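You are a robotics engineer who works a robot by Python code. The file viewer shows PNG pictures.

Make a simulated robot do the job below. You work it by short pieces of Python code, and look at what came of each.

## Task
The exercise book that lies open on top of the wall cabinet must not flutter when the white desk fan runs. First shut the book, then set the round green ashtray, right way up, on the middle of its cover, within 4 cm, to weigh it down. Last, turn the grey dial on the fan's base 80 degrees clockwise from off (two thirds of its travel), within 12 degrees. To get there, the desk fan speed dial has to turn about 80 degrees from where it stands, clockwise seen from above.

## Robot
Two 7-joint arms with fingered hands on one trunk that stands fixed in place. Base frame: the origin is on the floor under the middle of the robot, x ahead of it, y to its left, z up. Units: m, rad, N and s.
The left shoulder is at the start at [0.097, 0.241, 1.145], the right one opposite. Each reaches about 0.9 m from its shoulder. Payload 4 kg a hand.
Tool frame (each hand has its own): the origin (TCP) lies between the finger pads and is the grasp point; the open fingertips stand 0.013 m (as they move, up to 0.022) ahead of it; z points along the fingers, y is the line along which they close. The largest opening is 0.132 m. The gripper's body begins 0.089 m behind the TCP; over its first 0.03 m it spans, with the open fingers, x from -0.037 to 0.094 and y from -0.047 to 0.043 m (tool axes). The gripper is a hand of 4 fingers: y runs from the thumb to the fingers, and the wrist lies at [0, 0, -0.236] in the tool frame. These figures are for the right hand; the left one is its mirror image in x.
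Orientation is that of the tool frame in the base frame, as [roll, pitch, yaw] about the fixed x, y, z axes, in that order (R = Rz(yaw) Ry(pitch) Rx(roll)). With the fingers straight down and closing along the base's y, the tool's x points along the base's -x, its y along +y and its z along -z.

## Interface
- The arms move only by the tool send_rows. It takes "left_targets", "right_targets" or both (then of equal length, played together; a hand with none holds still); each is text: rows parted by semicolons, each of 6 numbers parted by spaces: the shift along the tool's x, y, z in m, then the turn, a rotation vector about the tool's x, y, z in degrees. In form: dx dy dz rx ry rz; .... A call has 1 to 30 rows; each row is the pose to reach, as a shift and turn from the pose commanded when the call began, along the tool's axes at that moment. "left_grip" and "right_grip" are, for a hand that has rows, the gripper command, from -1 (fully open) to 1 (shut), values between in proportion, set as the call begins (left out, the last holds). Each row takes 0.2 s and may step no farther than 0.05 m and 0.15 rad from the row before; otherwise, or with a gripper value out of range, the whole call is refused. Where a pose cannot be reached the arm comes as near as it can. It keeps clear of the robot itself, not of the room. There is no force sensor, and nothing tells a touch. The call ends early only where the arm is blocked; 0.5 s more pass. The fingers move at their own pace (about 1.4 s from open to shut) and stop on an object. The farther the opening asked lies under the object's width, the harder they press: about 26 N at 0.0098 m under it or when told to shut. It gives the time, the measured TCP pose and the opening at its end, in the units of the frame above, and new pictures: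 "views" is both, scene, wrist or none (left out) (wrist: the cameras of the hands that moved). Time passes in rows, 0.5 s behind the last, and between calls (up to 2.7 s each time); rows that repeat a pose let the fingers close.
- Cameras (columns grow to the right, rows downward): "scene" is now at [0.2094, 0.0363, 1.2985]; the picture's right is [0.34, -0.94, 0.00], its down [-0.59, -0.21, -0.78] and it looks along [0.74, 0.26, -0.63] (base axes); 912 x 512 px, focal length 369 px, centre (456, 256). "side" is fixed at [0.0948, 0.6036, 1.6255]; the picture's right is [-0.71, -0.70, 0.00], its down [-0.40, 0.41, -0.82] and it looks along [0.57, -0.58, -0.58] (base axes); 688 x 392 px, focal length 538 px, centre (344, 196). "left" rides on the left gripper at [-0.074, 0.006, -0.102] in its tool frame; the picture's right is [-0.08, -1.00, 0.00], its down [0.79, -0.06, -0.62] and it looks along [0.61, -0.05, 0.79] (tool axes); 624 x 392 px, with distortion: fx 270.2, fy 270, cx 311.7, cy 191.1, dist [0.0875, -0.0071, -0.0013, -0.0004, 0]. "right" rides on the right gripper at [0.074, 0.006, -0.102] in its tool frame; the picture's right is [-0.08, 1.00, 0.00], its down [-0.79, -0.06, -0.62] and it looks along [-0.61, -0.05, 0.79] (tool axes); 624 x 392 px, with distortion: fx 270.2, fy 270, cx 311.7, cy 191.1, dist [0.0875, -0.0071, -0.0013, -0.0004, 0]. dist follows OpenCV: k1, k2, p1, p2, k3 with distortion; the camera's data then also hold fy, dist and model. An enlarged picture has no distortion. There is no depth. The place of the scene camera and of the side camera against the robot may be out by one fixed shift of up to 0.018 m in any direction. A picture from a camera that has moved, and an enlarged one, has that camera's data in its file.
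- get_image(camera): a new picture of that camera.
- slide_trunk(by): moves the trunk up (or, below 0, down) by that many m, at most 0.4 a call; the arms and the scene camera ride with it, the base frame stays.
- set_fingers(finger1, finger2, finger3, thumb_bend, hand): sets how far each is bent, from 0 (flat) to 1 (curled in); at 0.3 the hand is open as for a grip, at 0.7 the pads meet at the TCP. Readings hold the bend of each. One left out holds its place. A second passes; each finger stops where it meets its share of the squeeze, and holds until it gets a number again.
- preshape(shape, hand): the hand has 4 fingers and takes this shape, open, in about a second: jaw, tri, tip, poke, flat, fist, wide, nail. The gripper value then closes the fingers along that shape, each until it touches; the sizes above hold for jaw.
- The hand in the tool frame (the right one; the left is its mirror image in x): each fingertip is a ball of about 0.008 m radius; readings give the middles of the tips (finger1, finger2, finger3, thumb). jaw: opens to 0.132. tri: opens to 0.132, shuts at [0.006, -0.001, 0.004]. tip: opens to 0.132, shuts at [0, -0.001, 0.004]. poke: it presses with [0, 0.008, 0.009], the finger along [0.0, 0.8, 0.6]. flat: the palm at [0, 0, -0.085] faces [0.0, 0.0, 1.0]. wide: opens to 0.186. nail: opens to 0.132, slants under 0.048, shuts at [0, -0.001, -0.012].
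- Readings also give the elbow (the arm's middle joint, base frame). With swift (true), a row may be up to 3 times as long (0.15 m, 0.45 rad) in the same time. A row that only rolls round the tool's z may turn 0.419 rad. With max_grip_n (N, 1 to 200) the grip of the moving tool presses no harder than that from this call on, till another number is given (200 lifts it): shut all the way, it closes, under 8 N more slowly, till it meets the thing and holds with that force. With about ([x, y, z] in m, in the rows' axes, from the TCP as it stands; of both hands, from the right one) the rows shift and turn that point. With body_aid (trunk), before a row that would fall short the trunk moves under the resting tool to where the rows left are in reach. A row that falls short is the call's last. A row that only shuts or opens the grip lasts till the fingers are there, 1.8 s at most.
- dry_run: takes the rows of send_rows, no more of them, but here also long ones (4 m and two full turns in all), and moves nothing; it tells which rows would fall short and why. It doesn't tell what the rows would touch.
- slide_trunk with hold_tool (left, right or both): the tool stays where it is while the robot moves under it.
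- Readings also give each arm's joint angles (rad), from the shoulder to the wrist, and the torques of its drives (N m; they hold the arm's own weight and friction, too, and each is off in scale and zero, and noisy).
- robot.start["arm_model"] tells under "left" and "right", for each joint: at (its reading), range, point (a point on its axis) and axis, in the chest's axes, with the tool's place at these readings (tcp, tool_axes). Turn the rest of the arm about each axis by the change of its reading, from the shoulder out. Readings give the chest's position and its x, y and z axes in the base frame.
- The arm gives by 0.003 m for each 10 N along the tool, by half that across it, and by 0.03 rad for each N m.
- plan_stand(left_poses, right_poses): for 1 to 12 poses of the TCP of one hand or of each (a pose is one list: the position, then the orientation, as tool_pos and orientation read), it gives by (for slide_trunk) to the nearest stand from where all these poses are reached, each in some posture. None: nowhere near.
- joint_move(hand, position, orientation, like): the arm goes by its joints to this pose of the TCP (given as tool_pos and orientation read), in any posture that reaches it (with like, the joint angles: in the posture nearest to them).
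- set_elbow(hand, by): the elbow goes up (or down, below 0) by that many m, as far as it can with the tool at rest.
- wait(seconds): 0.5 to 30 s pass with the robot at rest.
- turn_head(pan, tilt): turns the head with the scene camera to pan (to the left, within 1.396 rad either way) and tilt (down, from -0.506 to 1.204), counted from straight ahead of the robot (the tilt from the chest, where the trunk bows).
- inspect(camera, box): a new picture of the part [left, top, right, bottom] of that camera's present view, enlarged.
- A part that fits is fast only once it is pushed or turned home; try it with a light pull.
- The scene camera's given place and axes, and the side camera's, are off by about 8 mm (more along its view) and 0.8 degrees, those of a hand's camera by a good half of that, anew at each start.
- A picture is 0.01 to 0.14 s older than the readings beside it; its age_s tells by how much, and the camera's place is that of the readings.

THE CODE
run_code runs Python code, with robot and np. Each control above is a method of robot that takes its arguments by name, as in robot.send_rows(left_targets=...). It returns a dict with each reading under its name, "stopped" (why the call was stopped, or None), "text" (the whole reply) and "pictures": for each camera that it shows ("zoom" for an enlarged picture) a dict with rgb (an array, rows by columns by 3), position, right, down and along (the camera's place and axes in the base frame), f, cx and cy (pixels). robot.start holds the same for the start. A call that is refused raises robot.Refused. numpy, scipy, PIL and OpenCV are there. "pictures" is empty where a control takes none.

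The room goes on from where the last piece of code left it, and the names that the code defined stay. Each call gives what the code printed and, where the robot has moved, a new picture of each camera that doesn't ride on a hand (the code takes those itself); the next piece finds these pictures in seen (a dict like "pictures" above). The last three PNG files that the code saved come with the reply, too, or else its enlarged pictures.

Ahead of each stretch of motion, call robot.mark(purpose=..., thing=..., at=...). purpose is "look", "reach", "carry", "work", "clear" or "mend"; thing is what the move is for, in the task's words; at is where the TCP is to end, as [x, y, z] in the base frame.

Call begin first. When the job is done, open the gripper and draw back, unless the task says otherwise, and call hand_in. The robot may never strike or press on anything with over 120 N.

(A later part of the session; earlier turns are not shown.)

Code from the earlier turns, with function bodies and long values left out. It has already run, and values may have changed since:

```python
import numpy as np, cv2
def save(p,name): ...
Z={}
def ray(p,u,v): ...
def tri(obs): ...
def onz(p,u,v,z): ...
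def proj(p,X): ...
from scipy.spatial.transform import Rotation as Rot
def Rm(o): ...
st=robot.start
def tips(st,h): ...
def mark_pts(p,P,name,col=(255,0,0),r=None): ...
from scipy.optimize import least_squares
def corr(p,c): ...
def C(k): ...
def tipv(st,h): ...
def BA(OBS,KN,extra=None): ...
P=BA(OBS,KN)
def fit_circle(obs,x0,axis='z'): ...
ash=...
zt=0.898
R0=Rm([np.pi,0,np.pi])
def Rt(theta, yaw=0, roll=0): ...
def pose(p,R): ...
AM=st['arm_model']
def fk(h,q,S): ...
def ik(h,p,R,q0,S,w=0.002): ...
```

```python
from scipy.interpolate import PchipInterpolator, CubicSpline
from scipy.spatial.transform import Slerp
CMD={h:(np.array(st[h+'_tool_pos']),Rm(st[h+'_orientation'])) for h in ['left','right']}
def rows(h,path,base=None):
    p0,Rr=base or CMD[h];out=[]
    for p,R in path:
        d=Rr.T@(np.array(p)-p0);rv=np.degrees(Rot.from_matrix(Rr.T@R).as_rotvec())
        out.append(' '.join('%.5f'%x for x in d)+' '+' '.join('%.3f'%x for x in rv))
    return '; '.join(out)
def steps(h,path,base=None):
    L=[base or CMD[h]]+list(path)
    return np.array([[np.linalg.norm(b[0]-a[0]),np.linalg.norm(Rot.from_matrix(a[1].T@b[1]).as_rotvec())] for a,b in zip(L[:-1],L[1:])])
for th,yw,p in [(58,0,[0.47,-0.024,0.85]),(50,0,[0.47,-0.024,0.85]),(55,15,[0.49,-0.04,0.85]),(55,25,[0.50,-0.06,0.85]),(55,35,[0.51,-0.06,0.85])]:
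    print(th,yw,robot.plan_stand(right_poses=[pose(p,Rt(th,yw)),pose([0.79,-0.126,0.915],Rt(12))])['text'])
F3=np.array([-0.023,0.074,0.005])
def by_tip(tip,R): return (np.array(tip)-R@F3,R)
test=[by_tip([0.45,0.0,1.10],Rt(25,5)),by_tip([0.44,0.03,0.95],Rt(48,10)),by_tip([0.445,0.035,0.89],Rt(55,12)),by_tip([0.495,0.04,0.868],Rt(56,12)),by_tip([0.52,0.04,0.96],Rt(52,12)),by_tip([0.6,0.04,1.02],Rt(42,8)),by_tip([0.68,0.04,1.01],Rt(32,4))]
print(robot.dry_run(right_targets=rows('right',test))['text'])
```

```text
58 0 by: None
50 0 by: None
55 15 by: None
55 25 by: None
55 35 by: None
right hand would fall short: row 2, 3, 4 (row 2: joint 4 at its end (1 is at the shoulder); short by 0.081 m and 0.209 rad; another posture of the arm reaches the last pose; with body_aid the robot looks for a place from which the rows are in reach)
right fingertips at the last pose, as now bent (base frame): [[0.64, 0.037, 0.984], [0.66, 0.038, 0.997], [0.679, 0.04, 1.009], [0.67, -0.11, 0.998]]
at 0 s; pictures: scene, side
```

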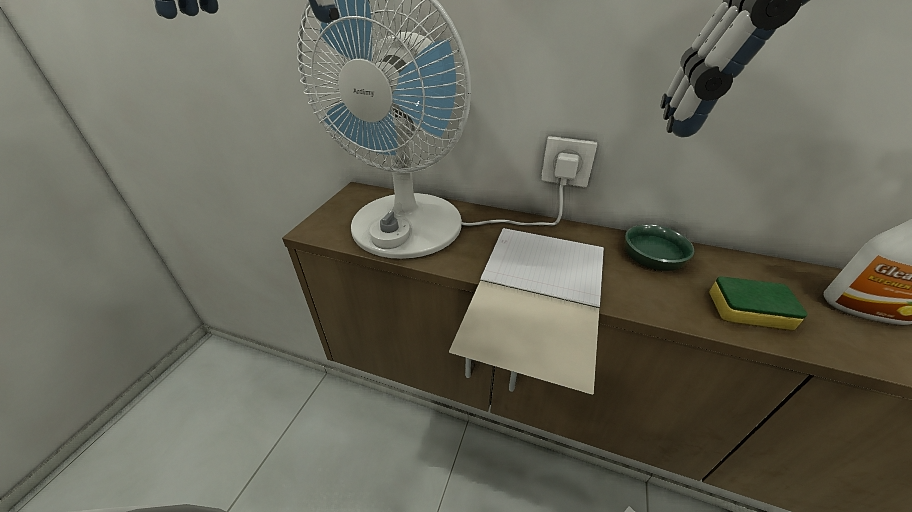

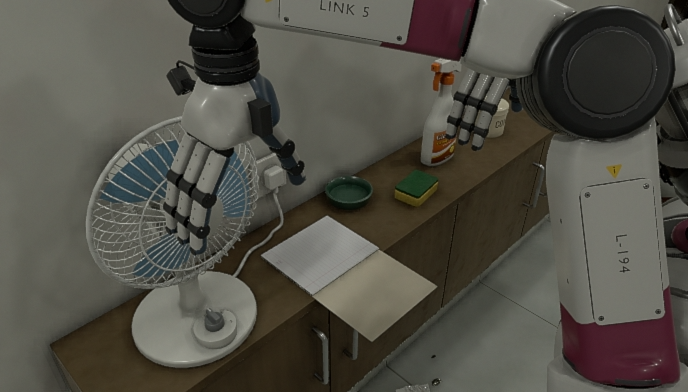

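```python
SH={'right':np.array([0.0986,-0.2395,1.1448]),'left':np.array([0.0987,0.2429,1.1448])}
q=np.array(st['right_joint angles']);q[3]=2.513
_,_,pp=fk('right',q,st);print('min dist',np.linalg.norm(pp[5]-pp[1]))
q[3]=0.035;_,_,pp=fk('right',q,st);print('max dist',np.linalg.norm(pp[5]-pp[1]))
def sample(keys,mk,n,ease=(True,True),wrot=0.3):
    # smooth curve through key vectors; rows evenly spaced along it, easing in and out
    keys=np.array(keys,float)
    ps=[mk(k) for k in keys]
    d=[max(np.linalg.norm(b[0]-a[0]),wrot*np.linalg.norm(Rot.from_matrix(a[1].T@b[1]).as_rotvec()),1e-4) for a,b in zip(ps[:-1],ps[1:])]
    s=np.r_[0,np.cumsum(d)];f=PchipInterpolator(s,keys,axis=0)
    u=np.linspace(0,s[-1],400);ps=[mk(f(x)) for x in u]
    d=[max(np.linalg.norm(b[0]-a[0]),wrot*np.linalg.norm(Rot.from_matrix(a[1].T@b[1]).as_rotvec())) for a,b in zip(ps[:-1],ps[1:])]
    L=np.r_[0,np.cumsum(d)]
    w=np.ones(n)
    if ease[0]: w[:2]*=[0.4,0.8]
    if ease[1]: w[-3:]*=[0.8,0.55,0.3]
    t=np.cumsum(w)/w.sum()*L[-1]
    return [mk(f(np.interp(x,L,u))) for x in t]
mk_tip=lambda k: by_tip(k[:3],Rt(k[3],k[4]))
t0=CMD['right'][0]+CMD['right'][1]@F3
reach=sample([[*t0,0,0],[0.462,0.03,1.12,8,0],[0.448,0.068,0.98,26,0],[0.446,0.074,0.905,43,0],[0.460,0.074,0.868,53,0],[0.497,0.074,0.866,56,0]],mk_tip,15)
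HX,HZ=0.621,0.902
def arc(a,r,th,y=0.074): return [HX-r*np.cos(np.radians(a)),y,HZ+r*np.sin(np.radians(a)),th,0]
flip=sample([[0.497,0.074,0.866,56,0],arc(0,0.122,56),arc(25,0.119,53),arc(50,0.118,48),arc(75,0.118,43),arc(100,0.118,38),arc(118,0.118,34)],mk_tip,16)
allp=reach+flip
print(steps('right',allp).max(0))
for p,R in allp:
    w=p-0.236*R[:,2];print(p,(p+R@F3),round(np.linalg.norm(w-SH['right']),3))
print(robot.dry_run(right_targets=rows('right',reach+flip[1::2]))['text'])
```

```text
min dist 0.2630976694518428
max dist 0.6608626563805097
[0.0359 0.1197]
[ 0.4505 -0.0863  1.2256] [ 0.4736 -0.0123  1.2208] 0.496
[ 0.4474 -0.0743  1.1997] [ 0.4705 -0.0003  1.1955] 0.477
[ 0.4435 -0.0604  1.1668] [0.4668 0.0136 1.1636] 0.453
[ 0.4398 -0.0479  1.1334] [0.4632 0.0261 1.1312] 0.429
[ 0.4361 -0.0368  1.0994] [0.4596 0.0372 1.0985] 0.405
[ 0.4322 -0.0261  1.0654] [0.4557 0.0479 1.066 ] 0.381
[ 0.4286 -0.0166  1.0309] [0.452  0.0574 1.0332] 0.358
[ 0.426  -0.0091  0.996 ] [0.4491 0.0649 1.0002] 0.337
[ 0.4249 -0.0045  0.9604] [0.4475 0.0695 0.9669] 0.319
[ 0.4248 -0.0014  0.927 ] [0.4465 0.0726 0.9361] 0.306
[ 0.4256 -0.      0.8968] [0.446  0.074  0.9086] 0.302
[0.4319 0.     0.8664] [0.4508 0.074  0.8804] 0.311
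[0.4495 0.     0.8514] [0.4671 0.074  0.8671] 0.327
[0.4692 0.     0.85  ] [0.4863 0.074  0.8661] 0.338
[0.48   0.     0.8497] [0.497 0.074 0.866] 0.344
[0.4801 0.     0.8578] [0.4971 0.074  0.8741] 0.341
[0.481  0.     0.8739] [0.498  0.074  0.8902] 0.334
[0.483 0.    0.894] [0.5001 0.074  0.9102] 0.327
[0.4874 0.     0.9137] [0.5047 0.074  0.9296] 0.324
[0.4937 0.     0.9328] [0.5114 0.074  0.9483] 0.324
[0.5025 0.     0.9509] [0.5207 0.074  0.9659] 0.328
[0.5145 0.     0.9671] [0.5332 0.074  0.9814] 0.337
[0.529  0.     0.9812] [0.5482 0.074  0.9948] 0.351
[0.545  0.     0.9934] [0.5647 0.074  1.0063] 0.367
[0.563  0.     1.0023] [0.5831 0.074  1.0146] 0.386
[0.5829 0.     1.0054] [0.6034 0.074  1.0169] 0.407
[0.603 0.    1.007] [0.6239 0.074  1.0179] 0.429
[0.6232 0.     1.008 ] [0.6445 0.074  1.0181] 0.452
[0.6389 0.     1.0044] [0.6604 0.074  1.0139] 0.471
[0.6491 0.     1.0001] [0.6708 0.074  1.009 ] 0.483
[0.6545 0.     0.9975] [0.6764 0.074  1.0062] 0.489
every row is in reach
right fingertips at the last pose, as now bent (base frame): [[0.637, 0.074, 0.979], [0.656, 0.074, 0.992], [0.675, 0.074, 1.005], [0.656, -0.075, 0.993]]
at 0 s; pictures: scene, side
```

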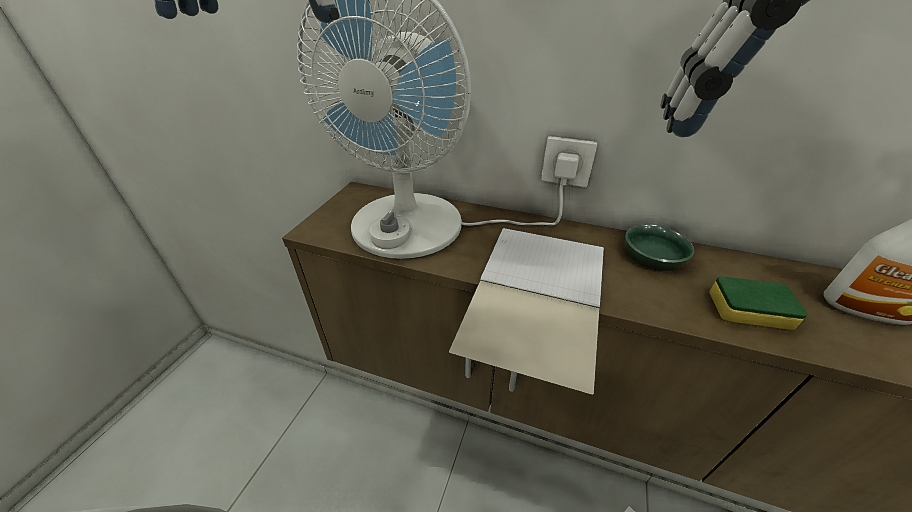

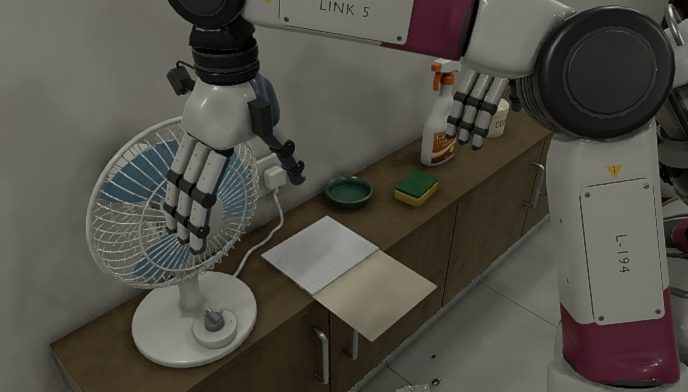

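```python
S=st
def go(h,path,grip=None,views='none',**kw):
    global S
    a={h+'_targets':rows(h,path),'views':views};a.update(kw)
    if grip is not None: a[h+'_grip']=grip
    r=robot.send_rows(**a);S=r
    CMD[h]=(np.array(path[-1][0]),path[-1][1])
    p=np.array(r[h+'_tool_pos']);R=Rm(r[h+'_orientation'])
    print('stopped',r['stopped'],'t',r['time'],'pos',p,'err',p-CMD[h][0],'rot err deg',np.degrees(Rot.from_matrix(R@CMD[h][1].T).as_rotvec()),'open',r[h+'_opening'])
    print('q',r[h+'_joint angles'],'elbow',r[h+'_elbow'],'chest',r['chest position'])
    return r
robot.mark(purpose='reach',thing="exercise book's cover",at=[float(x) for x in reach[-1][0]])
r=go('right',reach,views='wrist')
print(r['text'])
Z['r1']=r['pictures']['right'];save(Z['r1'],'r1.png')
```

```text
stopped None t 4.5 pos [ 0.4795 -0.0012  0.8472] err [-0.0005 -0.0012 -0.0025] rot err deg [-0.0516  0.1938  0.1876] open 0.132
q [2.072, -0.204, 0.777, 2.234, -2.445, -1.567, 1.14] elbow [0.421, -0.1509, 1.2256] chest [0.0787, -0.0005, 1.1479]
time: 4.5
left_tool_pos: [0.5041, 0.3335, 1.2719]
left_orientation: [-3.14, -0.001, 3.141]
left_opening: 0.1319
left_shape: jaw
left_bend: [0.3, 0.3, 0.3, 0.3]
left_fingertips: [[-0.0229, 0.0744, 0.0052], [-0.0008, 0.0737, 0.0051], [0.0228, 0.0742, 0.0049], [0.0, -0.0761, 0.005]]
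left_joint angles: [2.96, -0.279, -0.735, 1.347, 0.45, -1.677, 0.963]
left_joint torques: [12.23, 0.51, -3.0, -5.23, 0.05, 0.01, 0.04]
left_elbow: [0.2369, 0.1686, 1.4503]
right_tool_pos: [0.4795, -0.0012, 0.8472]
right_orientation: [-3.14, 0.974, -3.137]
right_opening: 0.132
right_shape: jaw
right_bend: [0.3, 0.3, 0.3, 0.3]
right_fingertips: [[0.0227, 0.074, 0.0052], [-0.0002, 0.074, 0.0045], [-0.0233, 0.0741, 0.0058], [-0.0002, -0.0751, 0.0039]]
right_joint angles: [2.072, -0.204, 0.777, 2.234, -2.445, -1.567, 1.14]
right_joint torques: [9.85, 1.7, 4.26, 0.11, -0.33, -0.86, 0.08]
right_elbow: [0.421, -0.1509, 1.2256]
right joints allow a turn about the tool's z of: [2.443, -0.175]
trunk travel left (down, up): [-0.159, 0.192]
chest position: [0.0787, -0.0005, 1.1479]
chest axes: [[0.9825, 0.0, -0.1861], [0.0, 1.0, 0.0], [0.1861, 0.0, 0.9825]]
head pan, tilt: [0.342, 0.675]
at 4 s; pictures: scene, side, r1.png
```

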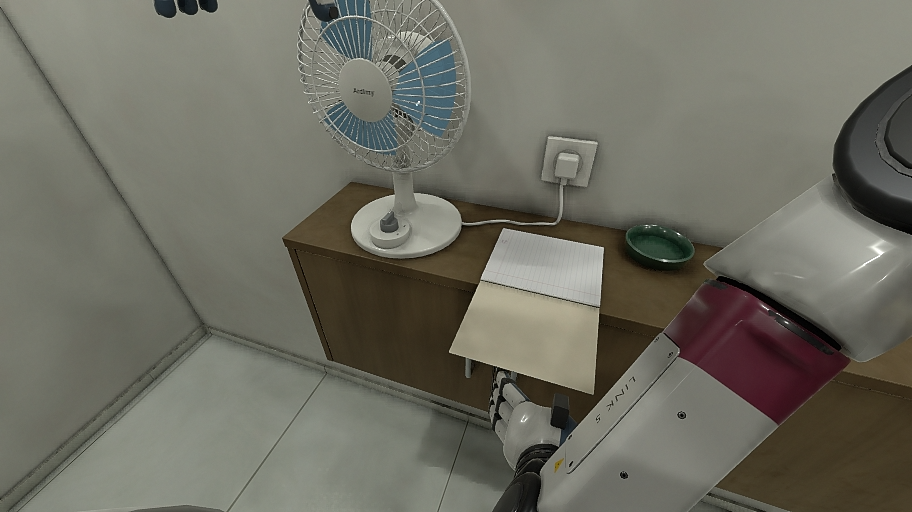

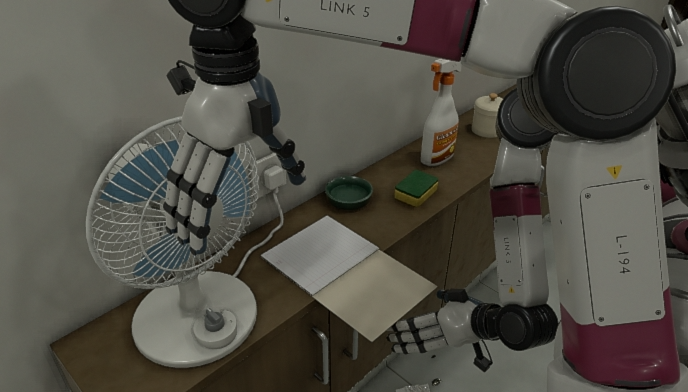

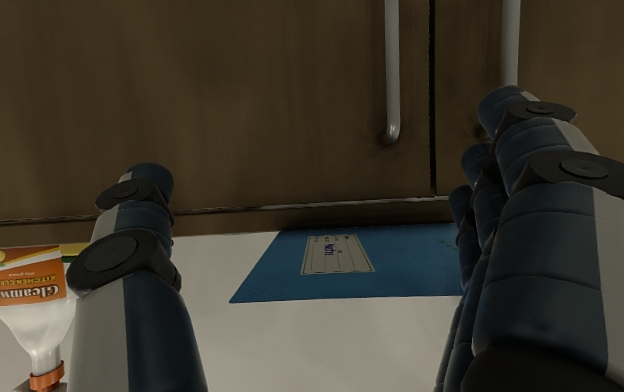

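```python
print(robot.dry_run(right_targets=rows('right',flip))['text'])
robot.mark(purpose='work',thing='exercise book (shut its cover)',at=[float(x) for x in flip[-1][0]])
r=go('right',flip,views='wrist')
Z['r2']=r['pictures']['right'];save(Z['r2'],'r2.png')
```

```text
every row is in reach
right fingertips at the last pose, as now bent (base frame): [[0.637, 0.074, 0.979], [0.656, 0.074, 0.992], [0.676, 0.074, 1.005], [0.656, -0.075, 0.993]]
stopped None t 8.2 pos [ 0.6534 -0.0007  0.9984] err [-0.0011 -0.0007  0.0009] rot err deg [-0.3609  0.0804 -0.0945] open 0.132
q [2.292, 0.159, 1.042, 1.658, -1.686, -1.047, -0.028] elbow [0.4005, -0.2731, 1.3103] chest [0.0775, 0.0004, 1.1495]
at 8 s; pictures: scene, side, r2.png
```

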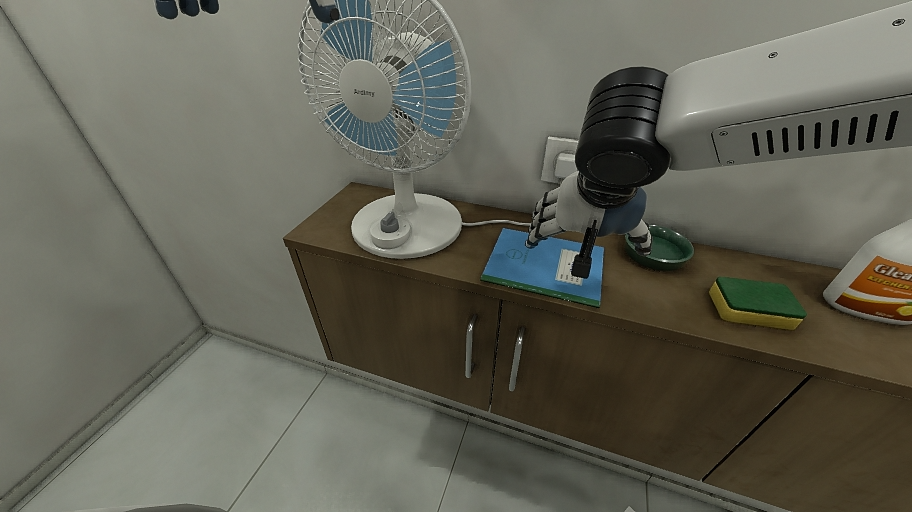

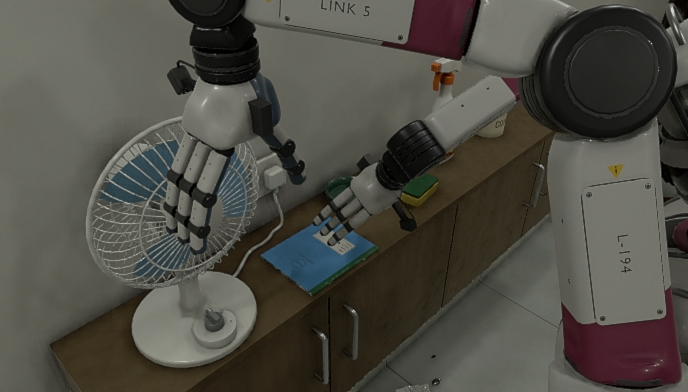

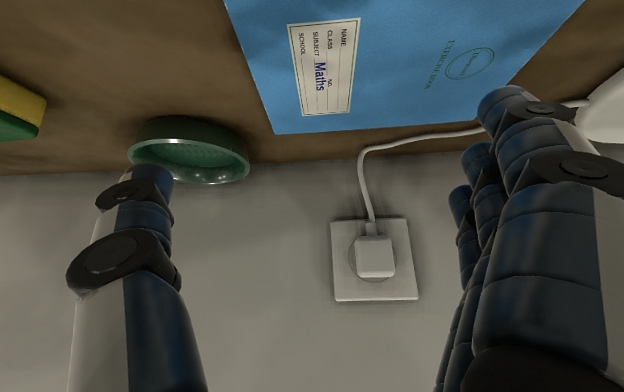

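```python
Z['r2_ash']=robot.inspect(camera='right',box=[110,95,300,205])['pictures']['zoom']
Z['r2_sock']=robot.inspect(camera='right',box=[290,195,470,315])['pictures']['zoom']
Z['d_book2']=robot.inspect(camera='side',box=[245,195,405,305])['pictures']['zoom']
t=np.linspace(0,2*np.pi,25)
rim=np.c_[0.7904+0.0542*np.cos(t),-0.1262+0.0542*np.sin(t),0.9243+0*t]
mark_pts(C('r2_ash'),list(rim)+[P['farR']],'a.png')
mark_pts(C('r2_sock'),[P[k] for k in ['soTL','soTR','soBL','soBR']],'b.png')
mark_pts(C('d_book2'),[P[k] for k in ['farL','farR','spL','spR']],'c.png')
```

```text
at 8 s; pictures: a.png, b.png, c.png
```

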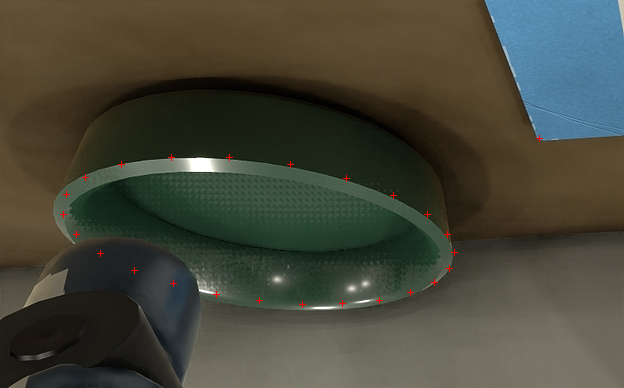

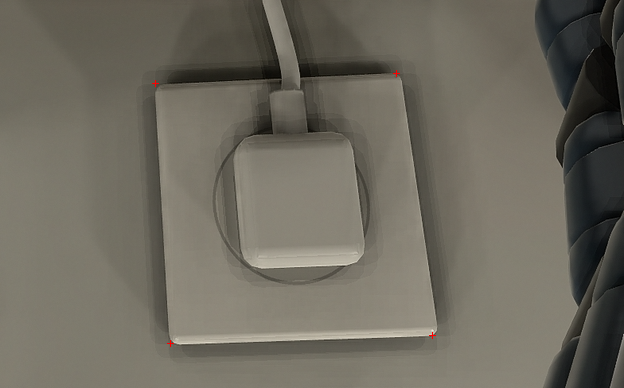

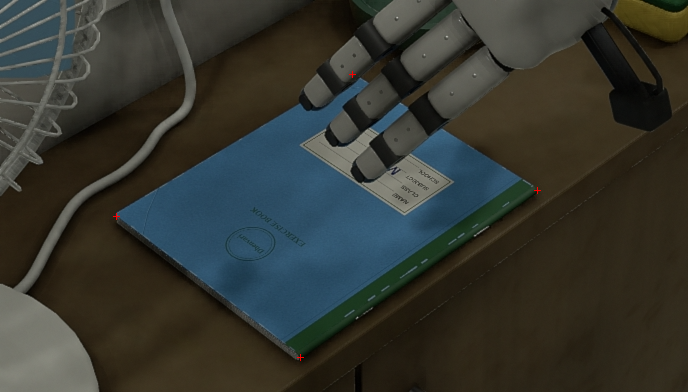

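```python
mk=lambda k:(np.array(k[:3]),Rt(k[3],k[4]))
p0=CMD['right'][0]
G=np.array([0.787,-0.1275,0.9265])
reach2=sample([[*p0,34,0],[0.715,-0.075,0.998,26,0],[0.765,-0.122,0.982,19.5,0],[0.782,-0.1275,0.955,17.3,0],[*G,17,0]],mk,11)
print(steps('right',reach2).max(0))
Q=np.array([0.697-0.003,0.050,G[2]+0.0065])
carry=sample([[*G,17,0],[G[0]-0.004,G[1]+0.002,G[2]+0.022,17,0],[0.755,-0.07,0.972,17,0],[0.712,0.02,0.968,17,0],[Q[0]+0.001,Q[1]-0.002,Q[2]+0.016,17,0],[*Q,17,0]],mk,14)
for p,R in reach2+carry: print(p,round(np.linalg.norm(p-0.236*R[:,2]-SH['right']),3))
print(robot.dry_run(right_targets=rows('right',reach2+carry))['text'])
```

```text
[0.026  0.0421]
[ 0.6605 -0.0085  0.9976] 0.493
[ 0.6728 -0.0252  0.9978] 0.502
[ 0.689  -0.0455  0.998 ] 0.516
[ 0.706  -0.0652  0.998 ] 0.533
[ 0.7236 -0.0843  0.9974] 0.552
[ 0.7411 -0.103   0.9932] 0.572
[ 0.7597 -0.1191  0.9852] 0.595
[ 0.7766 -0.1263  0.9676] 0.618
[ 0.7838 -0.1275  0.9483] 0.626
[ 0.7865 -0.1275  0.9343] 0.629
[ 0.787  -0.1275  0.9265] 0.629
[ 0.786  -0.1272  0.9348] 0.629
[ 0.782  -0.1247  0.9506] 0.626
[ 0.7736 -0.11    0.9622] 0.621
[ 0.7653 -0.0921  0.9687] 0.618
[ 0.7567 -0.0735  0.9719] 0.614
[ 0.7477 -0.0547  0.9719] 0.611
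[ 0.739  -0.0358  0.9715] 0.609
[ 0.7303 -0.0169  0.9707] 0.607
[0.7214 0.0019 0.9696] 0.606
[0.7118 0.0203 0.968 ] 0.605
[0.7018 0.0371 0.9613] 0.603
[0.6953 0.0475 0.9504] 0.601
[0.6942 0.0497 0.9392] 0.601
[0.694 0.05  0.933] 0.601
every row is in reach
right fingertips at the last pose, as now bent (base frame): [[0.673, 0.124, 0.92], [0.695, 0.124, 0.927], [0.717, 0.124, 0.934], [0.694, -0.025, 0.928]]
at 8 s; pictures: scene, side
```

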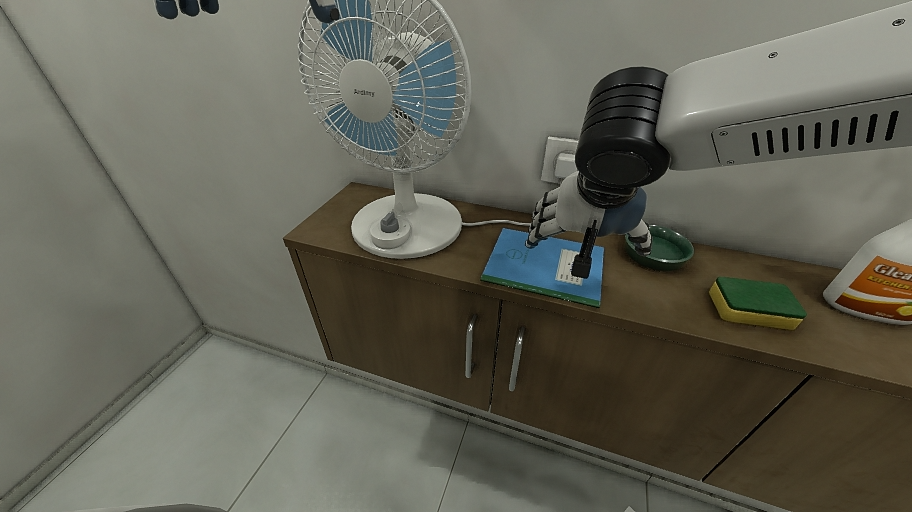

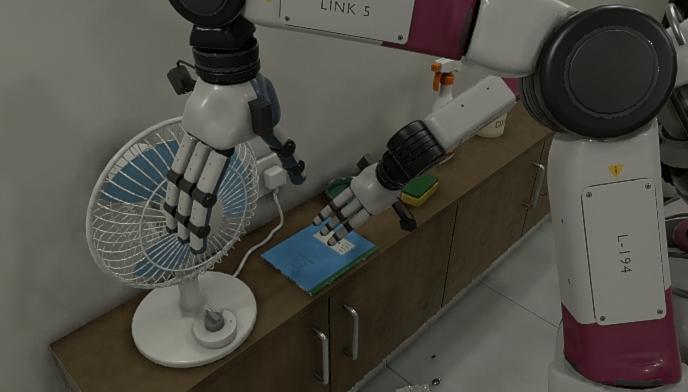

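```python
robot.mark(purpose='reach',thing='round green ashtray',at=[float(x) for x in G])
r=go('right',reach2,views='wrist')
Z['r3']=r['pictures']['right'];mark_pts(C('r3'),rim,'r3.png')
Z['d_ash2']=robot.inspect(camera='side',box=[290,140,420,225])['pictures']['zoom'];save(Z['d_ash2'],'b.png')
Z['s_ash2']=robot.inspect(camera='scene',box=[580,180,740,290])['pictures']['zoom'];save(Z['s_ash2'],'c.png')
print(tips(r,'right'))
```

```text
stopped None t 10.8 pos [ 0.7849 -0.1287  0.9268] err [-0.0021 -0.0012  0.0003] rot err deg [-0.2517  0.0405 -0.1002] open 0.132
q [1.939, 0.173, 1.119, 0.819, -1.321, -1.155, -0.951] elbow [0.4356, -0.2735, 1.1954] chest [0.0778, 0.0, 1.1478]
[[ 0.7648 -0.0547  0.9149]
 [ 0.7865 -0.0547  0.9222]
 [ 0.809  -0.0546  0.9277]
 [ 0.7861 -0.2038  0.9235]]
at 11 s; pictures: scene, side, r3.png, b.png, c.png
```

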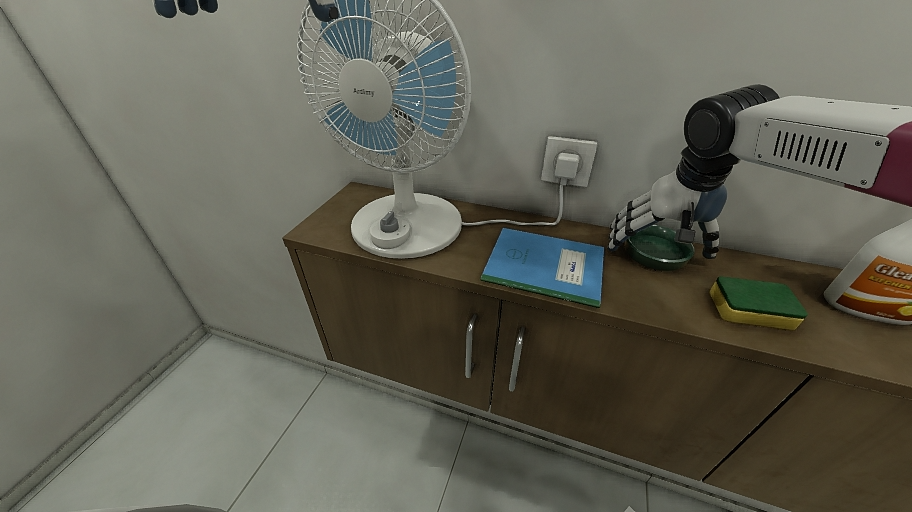

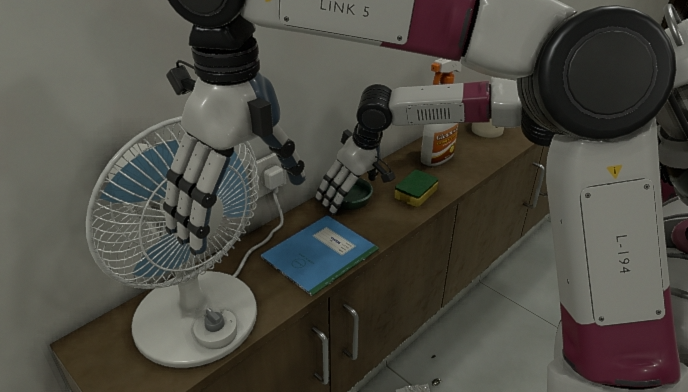

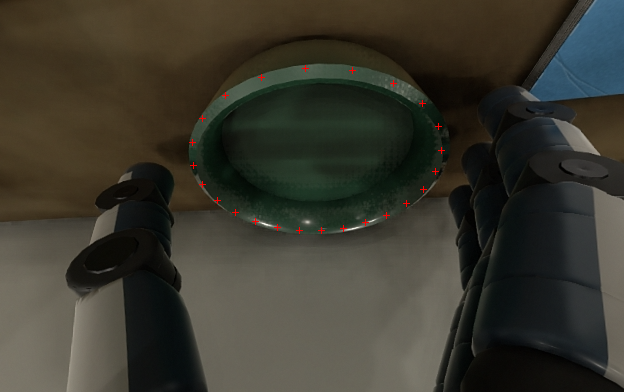

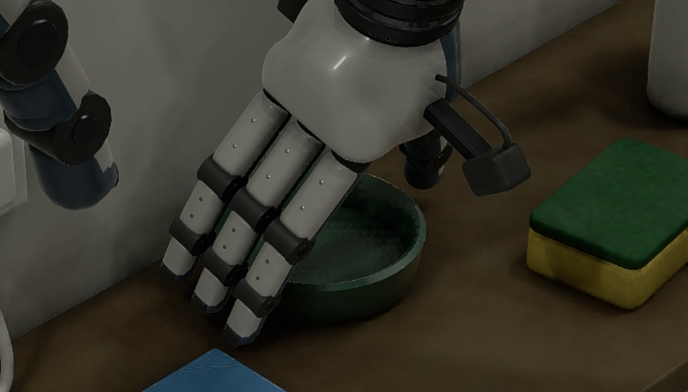

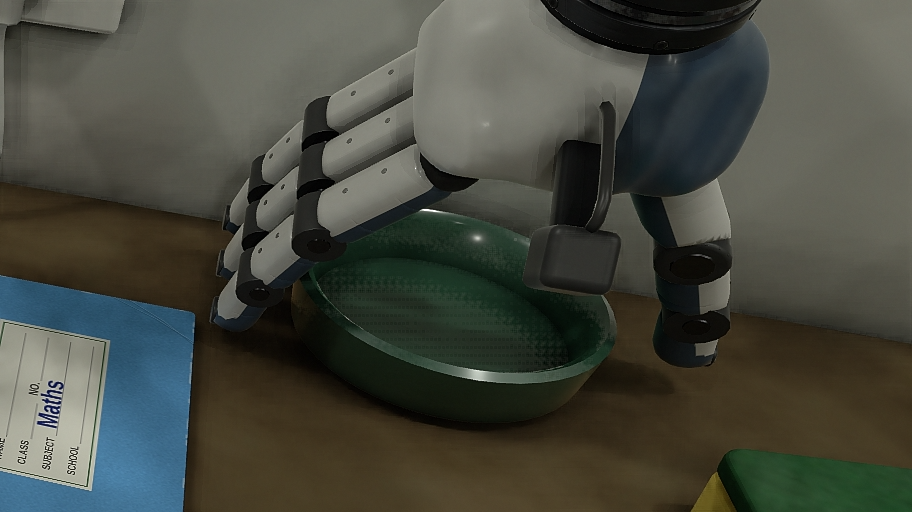

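```python
r=go('right',[CMD['right']],grip=1.0,views='wrist',max_grip_n=20)
print(r['right_bend'],r['right_fingertips']);print(tips(r,'right'))
Z['r4']=r['pictures']['right'];mark_pts(C('r4'),rim,'r4.png')
Z['s_ash2']=robot.inspect(camera='scene',box=[580,180,740,290])['pictures']['zoom'];save(Z['s_ash2'],'c.png')
```

```text
stopped None t 13.3 pos [ 0.7856 -0.1279  0.9258] err [-0.0014 -0.0004 -0.0007] rot err deg [-0.0874  0.2123  0.0074] open 0.0973
q [1.939, 0.173, 1.119, 0.817, -1.321, -1.155, -0.951] elbow [0.4383, -0.2718, 1.1923] chest [0.0782, -0.0014, 1.1476]
[0.42, 0.39, 0.42, 0.41] [[0.0231, 0.0546, 0.0067], [0.0003, 0.0594, 0.006], [-0.0232, 0.0546, 0.0049], [0.0002, -0.0576, 0.0041]]
[[ 0.7654 -0.0733  0.9126]
 [ 0.787  -0.0685  0.9199]
 [ 0.8092 -0.0733  0.9277]
 [ 0.7866 -0.1855  0.9219]]
at 13 s; pictures: scene, side, r4.png, c.png
```

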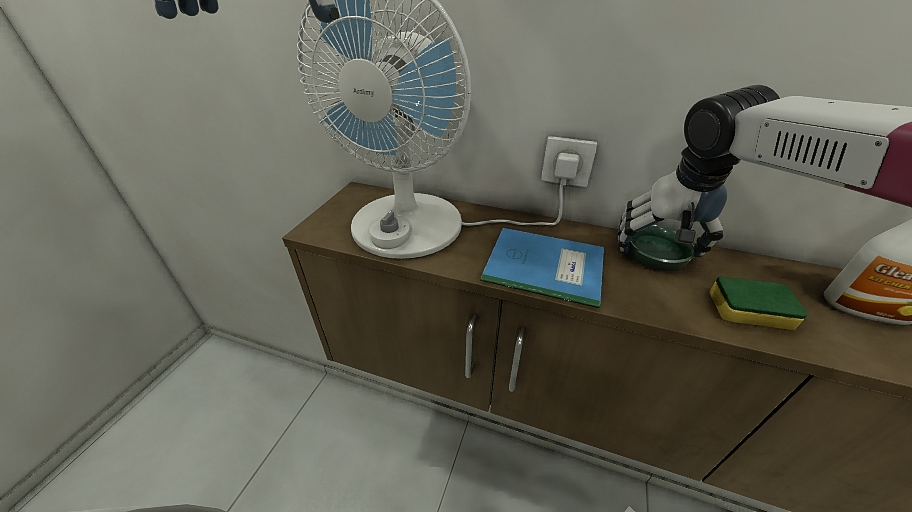

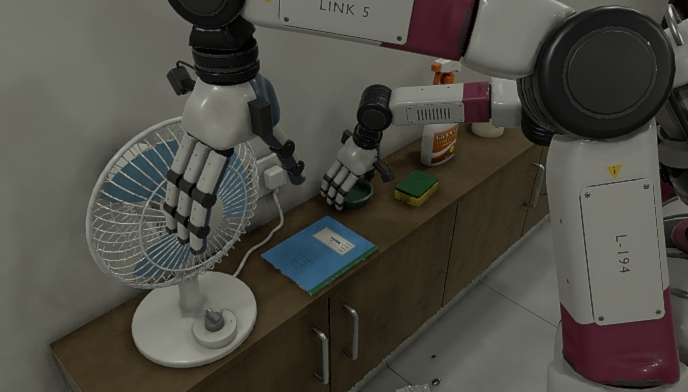

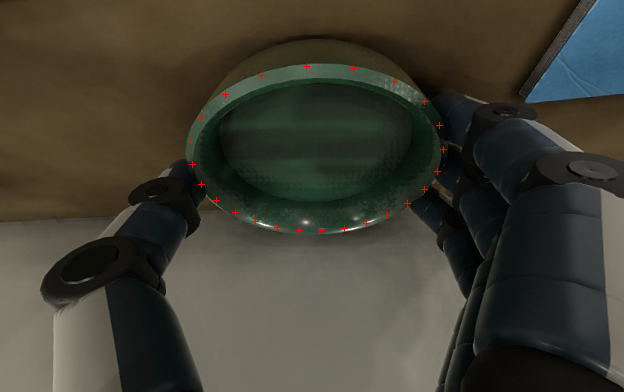

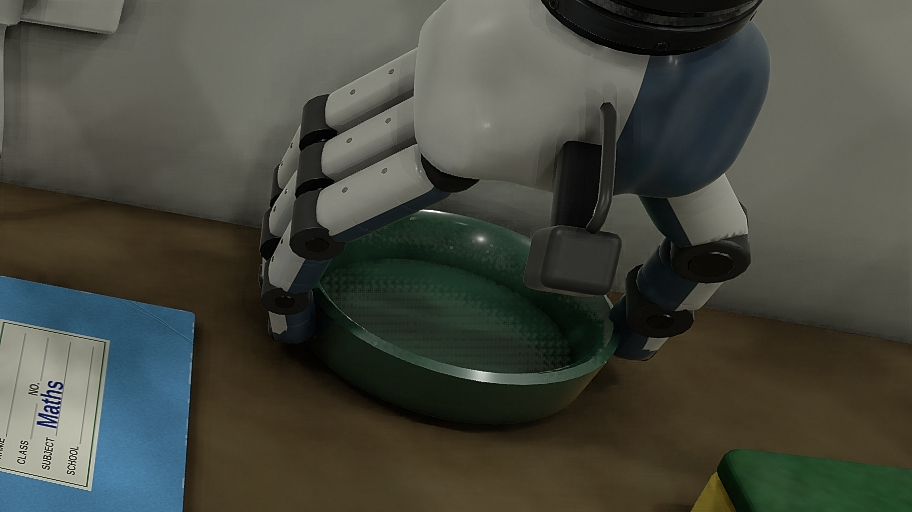

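```python
robot.mark(purpose='carry',thing='round green ashtray',at=[float(x) for x in Q])
lift=[(G+np.array(d),Rt(17)) for d in [[-0.0005,0,0.004],[-0.002,0.001,0.011],[-0.004,0.003,0.018],[-0.006,0.006,0.023]]]
r=go('right',lift,views='wrist')
print(r['right_bend'],r['right_fingertips'])
Z['r5']=r['pictures']['right'];mark_pts(C('r5'),rim+np.array(r['right_tool_pos'])-[0.7856,-0.1279,0.9258],'r5.png')
Z['s_ash2']=robot.inspect(camera='scene',box=[580,180,740,290])['pictures']['zoom'];save(Z['s_ash2'],'c.png')
```

```text
stopped None t 14.3 pos [ 0.7805 -0.1222  0.9497] err [-0.0005 -0.0007  0.0002] rot err deg [-0.1421 -0.074  -0.1348] open 0.0972
q [1.984, 0.175, 1.117, 0.85, -1.304, -1.182, -0.932] elbow [0.4344, -0.2735, 1.2088] chest [0.0781, -0.0013, 1.1477]
[0.42, 0.39, 0.42, 0.41] [[0.0231, 0.0546, 0.0067], [0.0003, 0.0594, 0.006], [-0.0232, 0.0546, 0.0049], [0.0002, -0.0576, 0.0041]]
at 14 s; pictures: scene, side, r5.png, c.png
```

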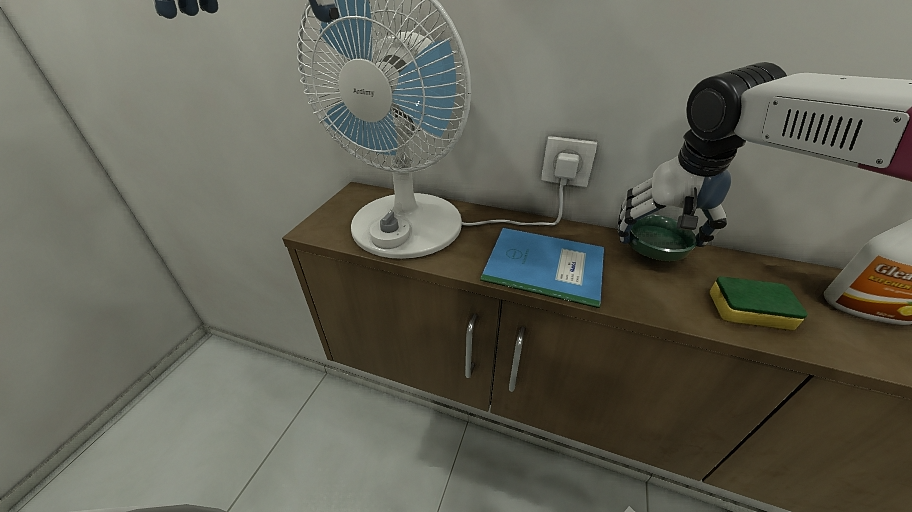

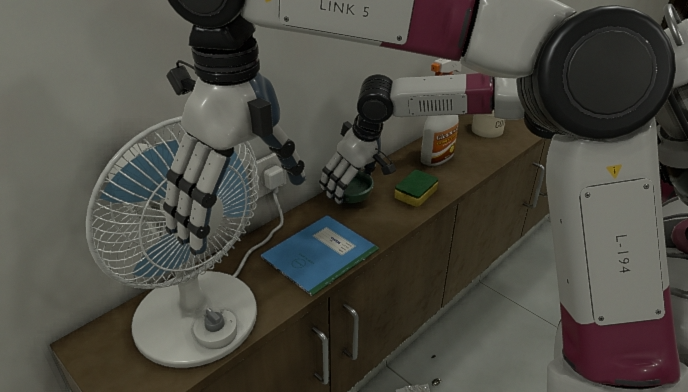

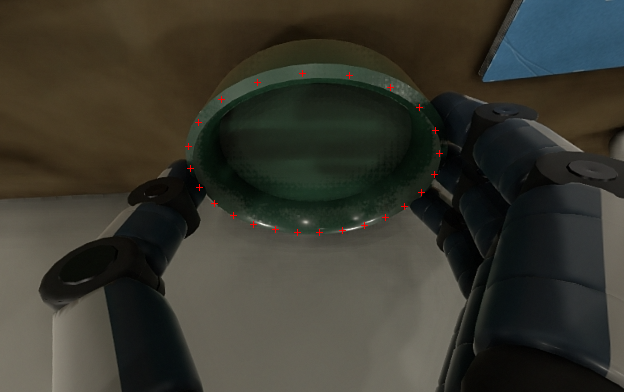

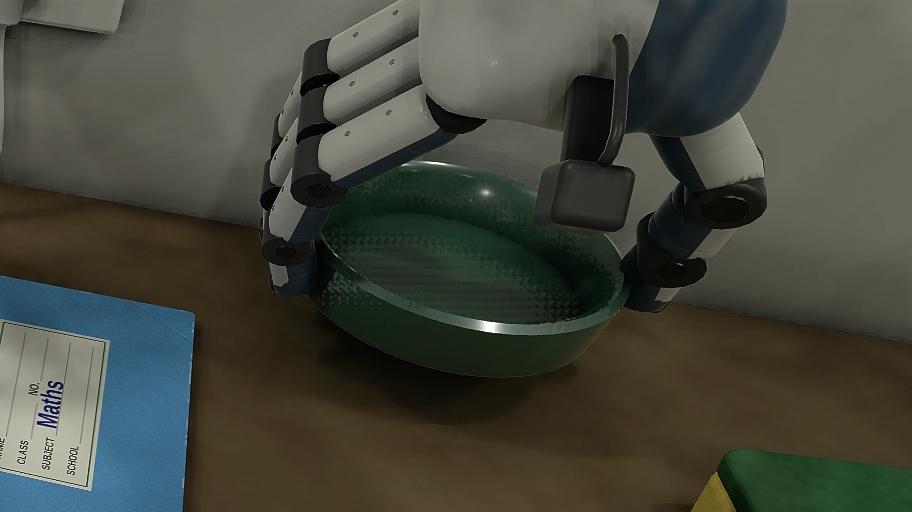

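```python
Q=np.array([0.6945,0.0505,0.9308])
p0=CMD['right'][0]
carry=sample([[*p0,17,0],[0.765,-0.085,0.961,17,0],[0.735,-0.025,0.963,17,0],[0.708,0.027,0.958,17,0],[Q[0]+0.001,Q[1]-0.002,Q[2]+0.013,17,0],[Q[0],Q[1],Q[2]+0.006,17,0]],mk,12)
carry+=[(Q+[0,0,0.0025],Rt(17)),(Q,Rt(17))]
print(steps('right',carry)[:,0])
robot.mark(purpose='carry',thing='round green ashtray',at=[float(x) for x in Q])
r=go('right',carry,views='wrist')
print(r['right_bend'],r['right_fingertips'],r['right_joint torques'])
Z['r6']=r['pictures']['right'];save(Z['r6'],'r6.png')
Z['s_b3']=robot.inspect(camera='scene',box=[460,200,630,320])['pictures']['zoom'];save(Z['s_b3'],'b.png')
Z['d_b3']=robot.inspect(camera='side',box=[245,195,405,305])['pictures']['zoom'];save(Z['d_b3'],'c.png')
```

```text
[0.0083 0.0166 0.0207 0.0207 0.0207 0.0207 0.0207 0.0207 0.0207 0.0165
 0.0113 0.0062 0.0035 0.0025]
stopped None t 17.4 pos [0.693  0.0516 0.9302] err [-0.0015  0.0011 -0.0006] rot err deg [-0.0325 -0.0741 -0.1012] open 0.0969
q [2.042, -0.07, 1.091, 1.045, -1.33, -1.155, -0.503] elbow [0.4296, -0.1904, 1.2258] chest [0.0776, 0.0004, 1.1468]
[0.42, 0.39, 0.42, 0.41] [[0.0225, 0.0529, 0.0046], [0.0003, 0.0594, 0.006], [-0.0232, 0.0546, 0.0049], [0.0002, -0.0576, 0.0041]] [13.2, 1.02, 5.08, -3.5, -0.06, 0.11, -0.03]
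at 17 s; pictures: scene, side, r6.png, b.png, c.png
```

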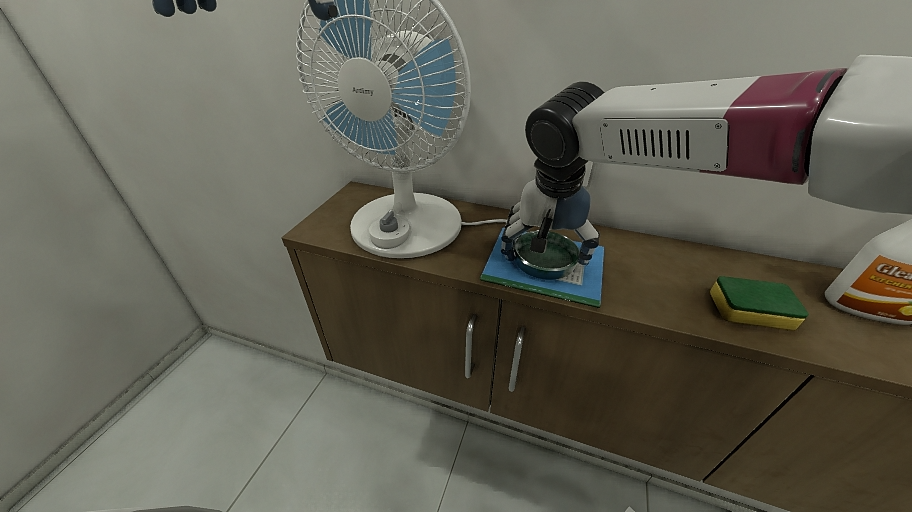

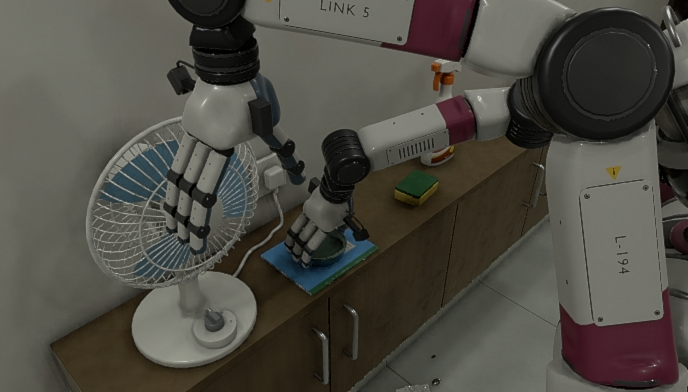

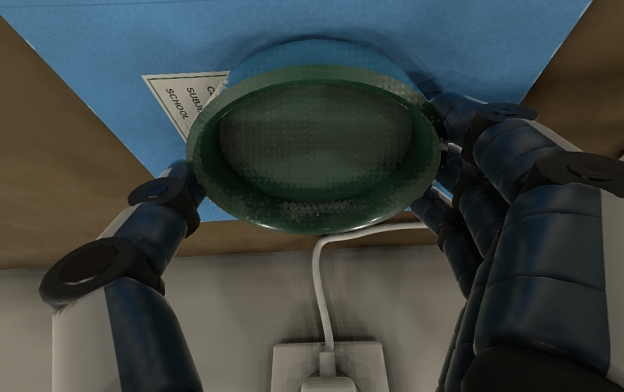

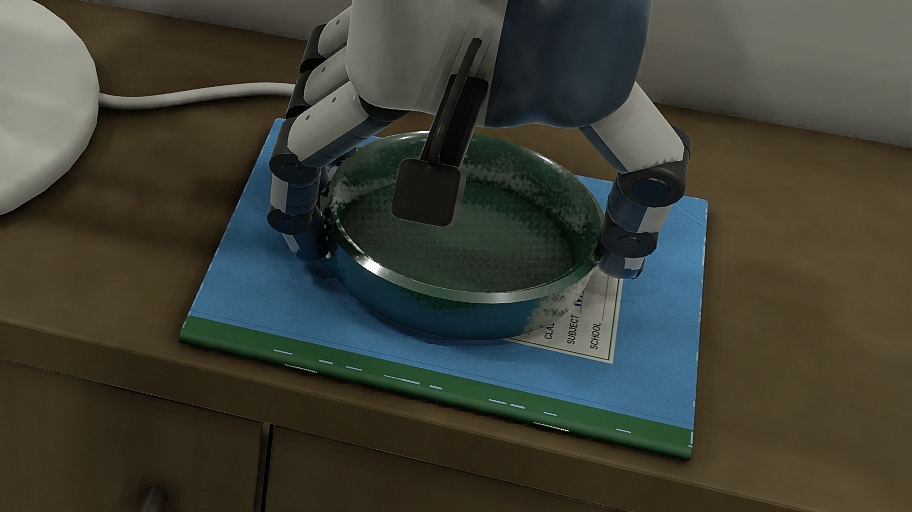

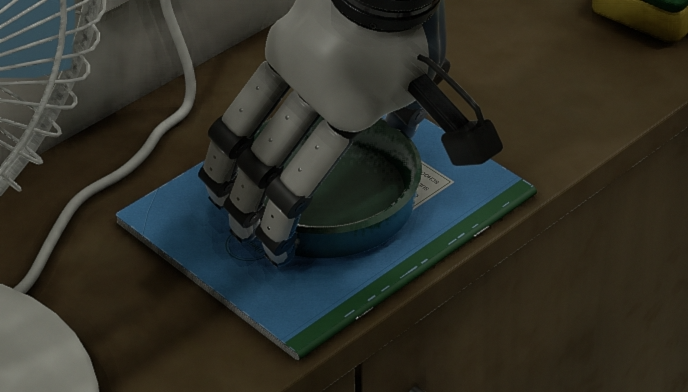

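```python
END_R=[0.56,-0.13,1.06]
clear=[CMD['right']]+sample([[*Q,17,0],[Q[0]-0.006,Q[1],Q[2]+0.035,17,0],[0.665,0.025,1.005,17,0],[0.61,-0.06,1.042,17,0],[*END_R,17,0]],mk,11)
print(steps('right',clear)[:,0])
d=robot.dry_run(right_targets=rows('right',clear))['text'];print(d)
if d.startswith('every'):
    robot.mark(purpose='clear',thing='round green ashtray',at=END_R)
    r=go('right',clear,grip=-1.0,views='wrist')
    Z['r7']=r['pictures']['right'];save(Z['r7'],'r7.png')
    Z['s_b4']=robot.inspect(camera='scene',box=[460,200,630,320])['pictures']['zoom']
    Z['d_b4']=robot.inspect(camera='side',box=[245,195,405,305])['pictures']['zoom']
    ctr=np.mean([P[k] for k in ['farL','farR','spL','spR']],0);print(ctr)
    rim2=np.c_[ctr[0]+0.0545*np.cos(t),ctr[1]+0.0545*np.sin(t),0.9243+0.0055+0*t]
    L=list(rim2)+[P[k] for k in ['farL','farR','spL','spR']]
    mark_pts(C('s_b4'),L,'b.png');mark_pts(C('d_b4'),L,'c.png')
```

```text
[0.     0.0129 0.0258 0.0318 0.0322 0.0322 0.0322 0.0322 0.0323 0.0258
 0.0177 0.0097]
every row is in reach
right fingertips at the last pose, as now bent (base frame): [[0.539, -0.077, 1.048], [0.561, -0.071, 1.053], [0.583, -0.075, 1.061], [0.56, -0.188, 1.055]]
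stopped None t 21.4 pos [ 0.558  -0.1295  1.0602] err [-0.002   0.0005  0.0002] rot err deg [-0.0324 -0.0742  0.024 ] open 0.1317
q [2.438, 0.583, 1.15, 1.911, -1.325, -1.286, -0.346] elbow [0.3395, -0.4063, 1.3249] chest [0.0777, 0.0005, 1.1492]
[0.6968 0.0504 0.9035]
at 21 s; pictures: scene, side, r7.png, b.png, c.png
```

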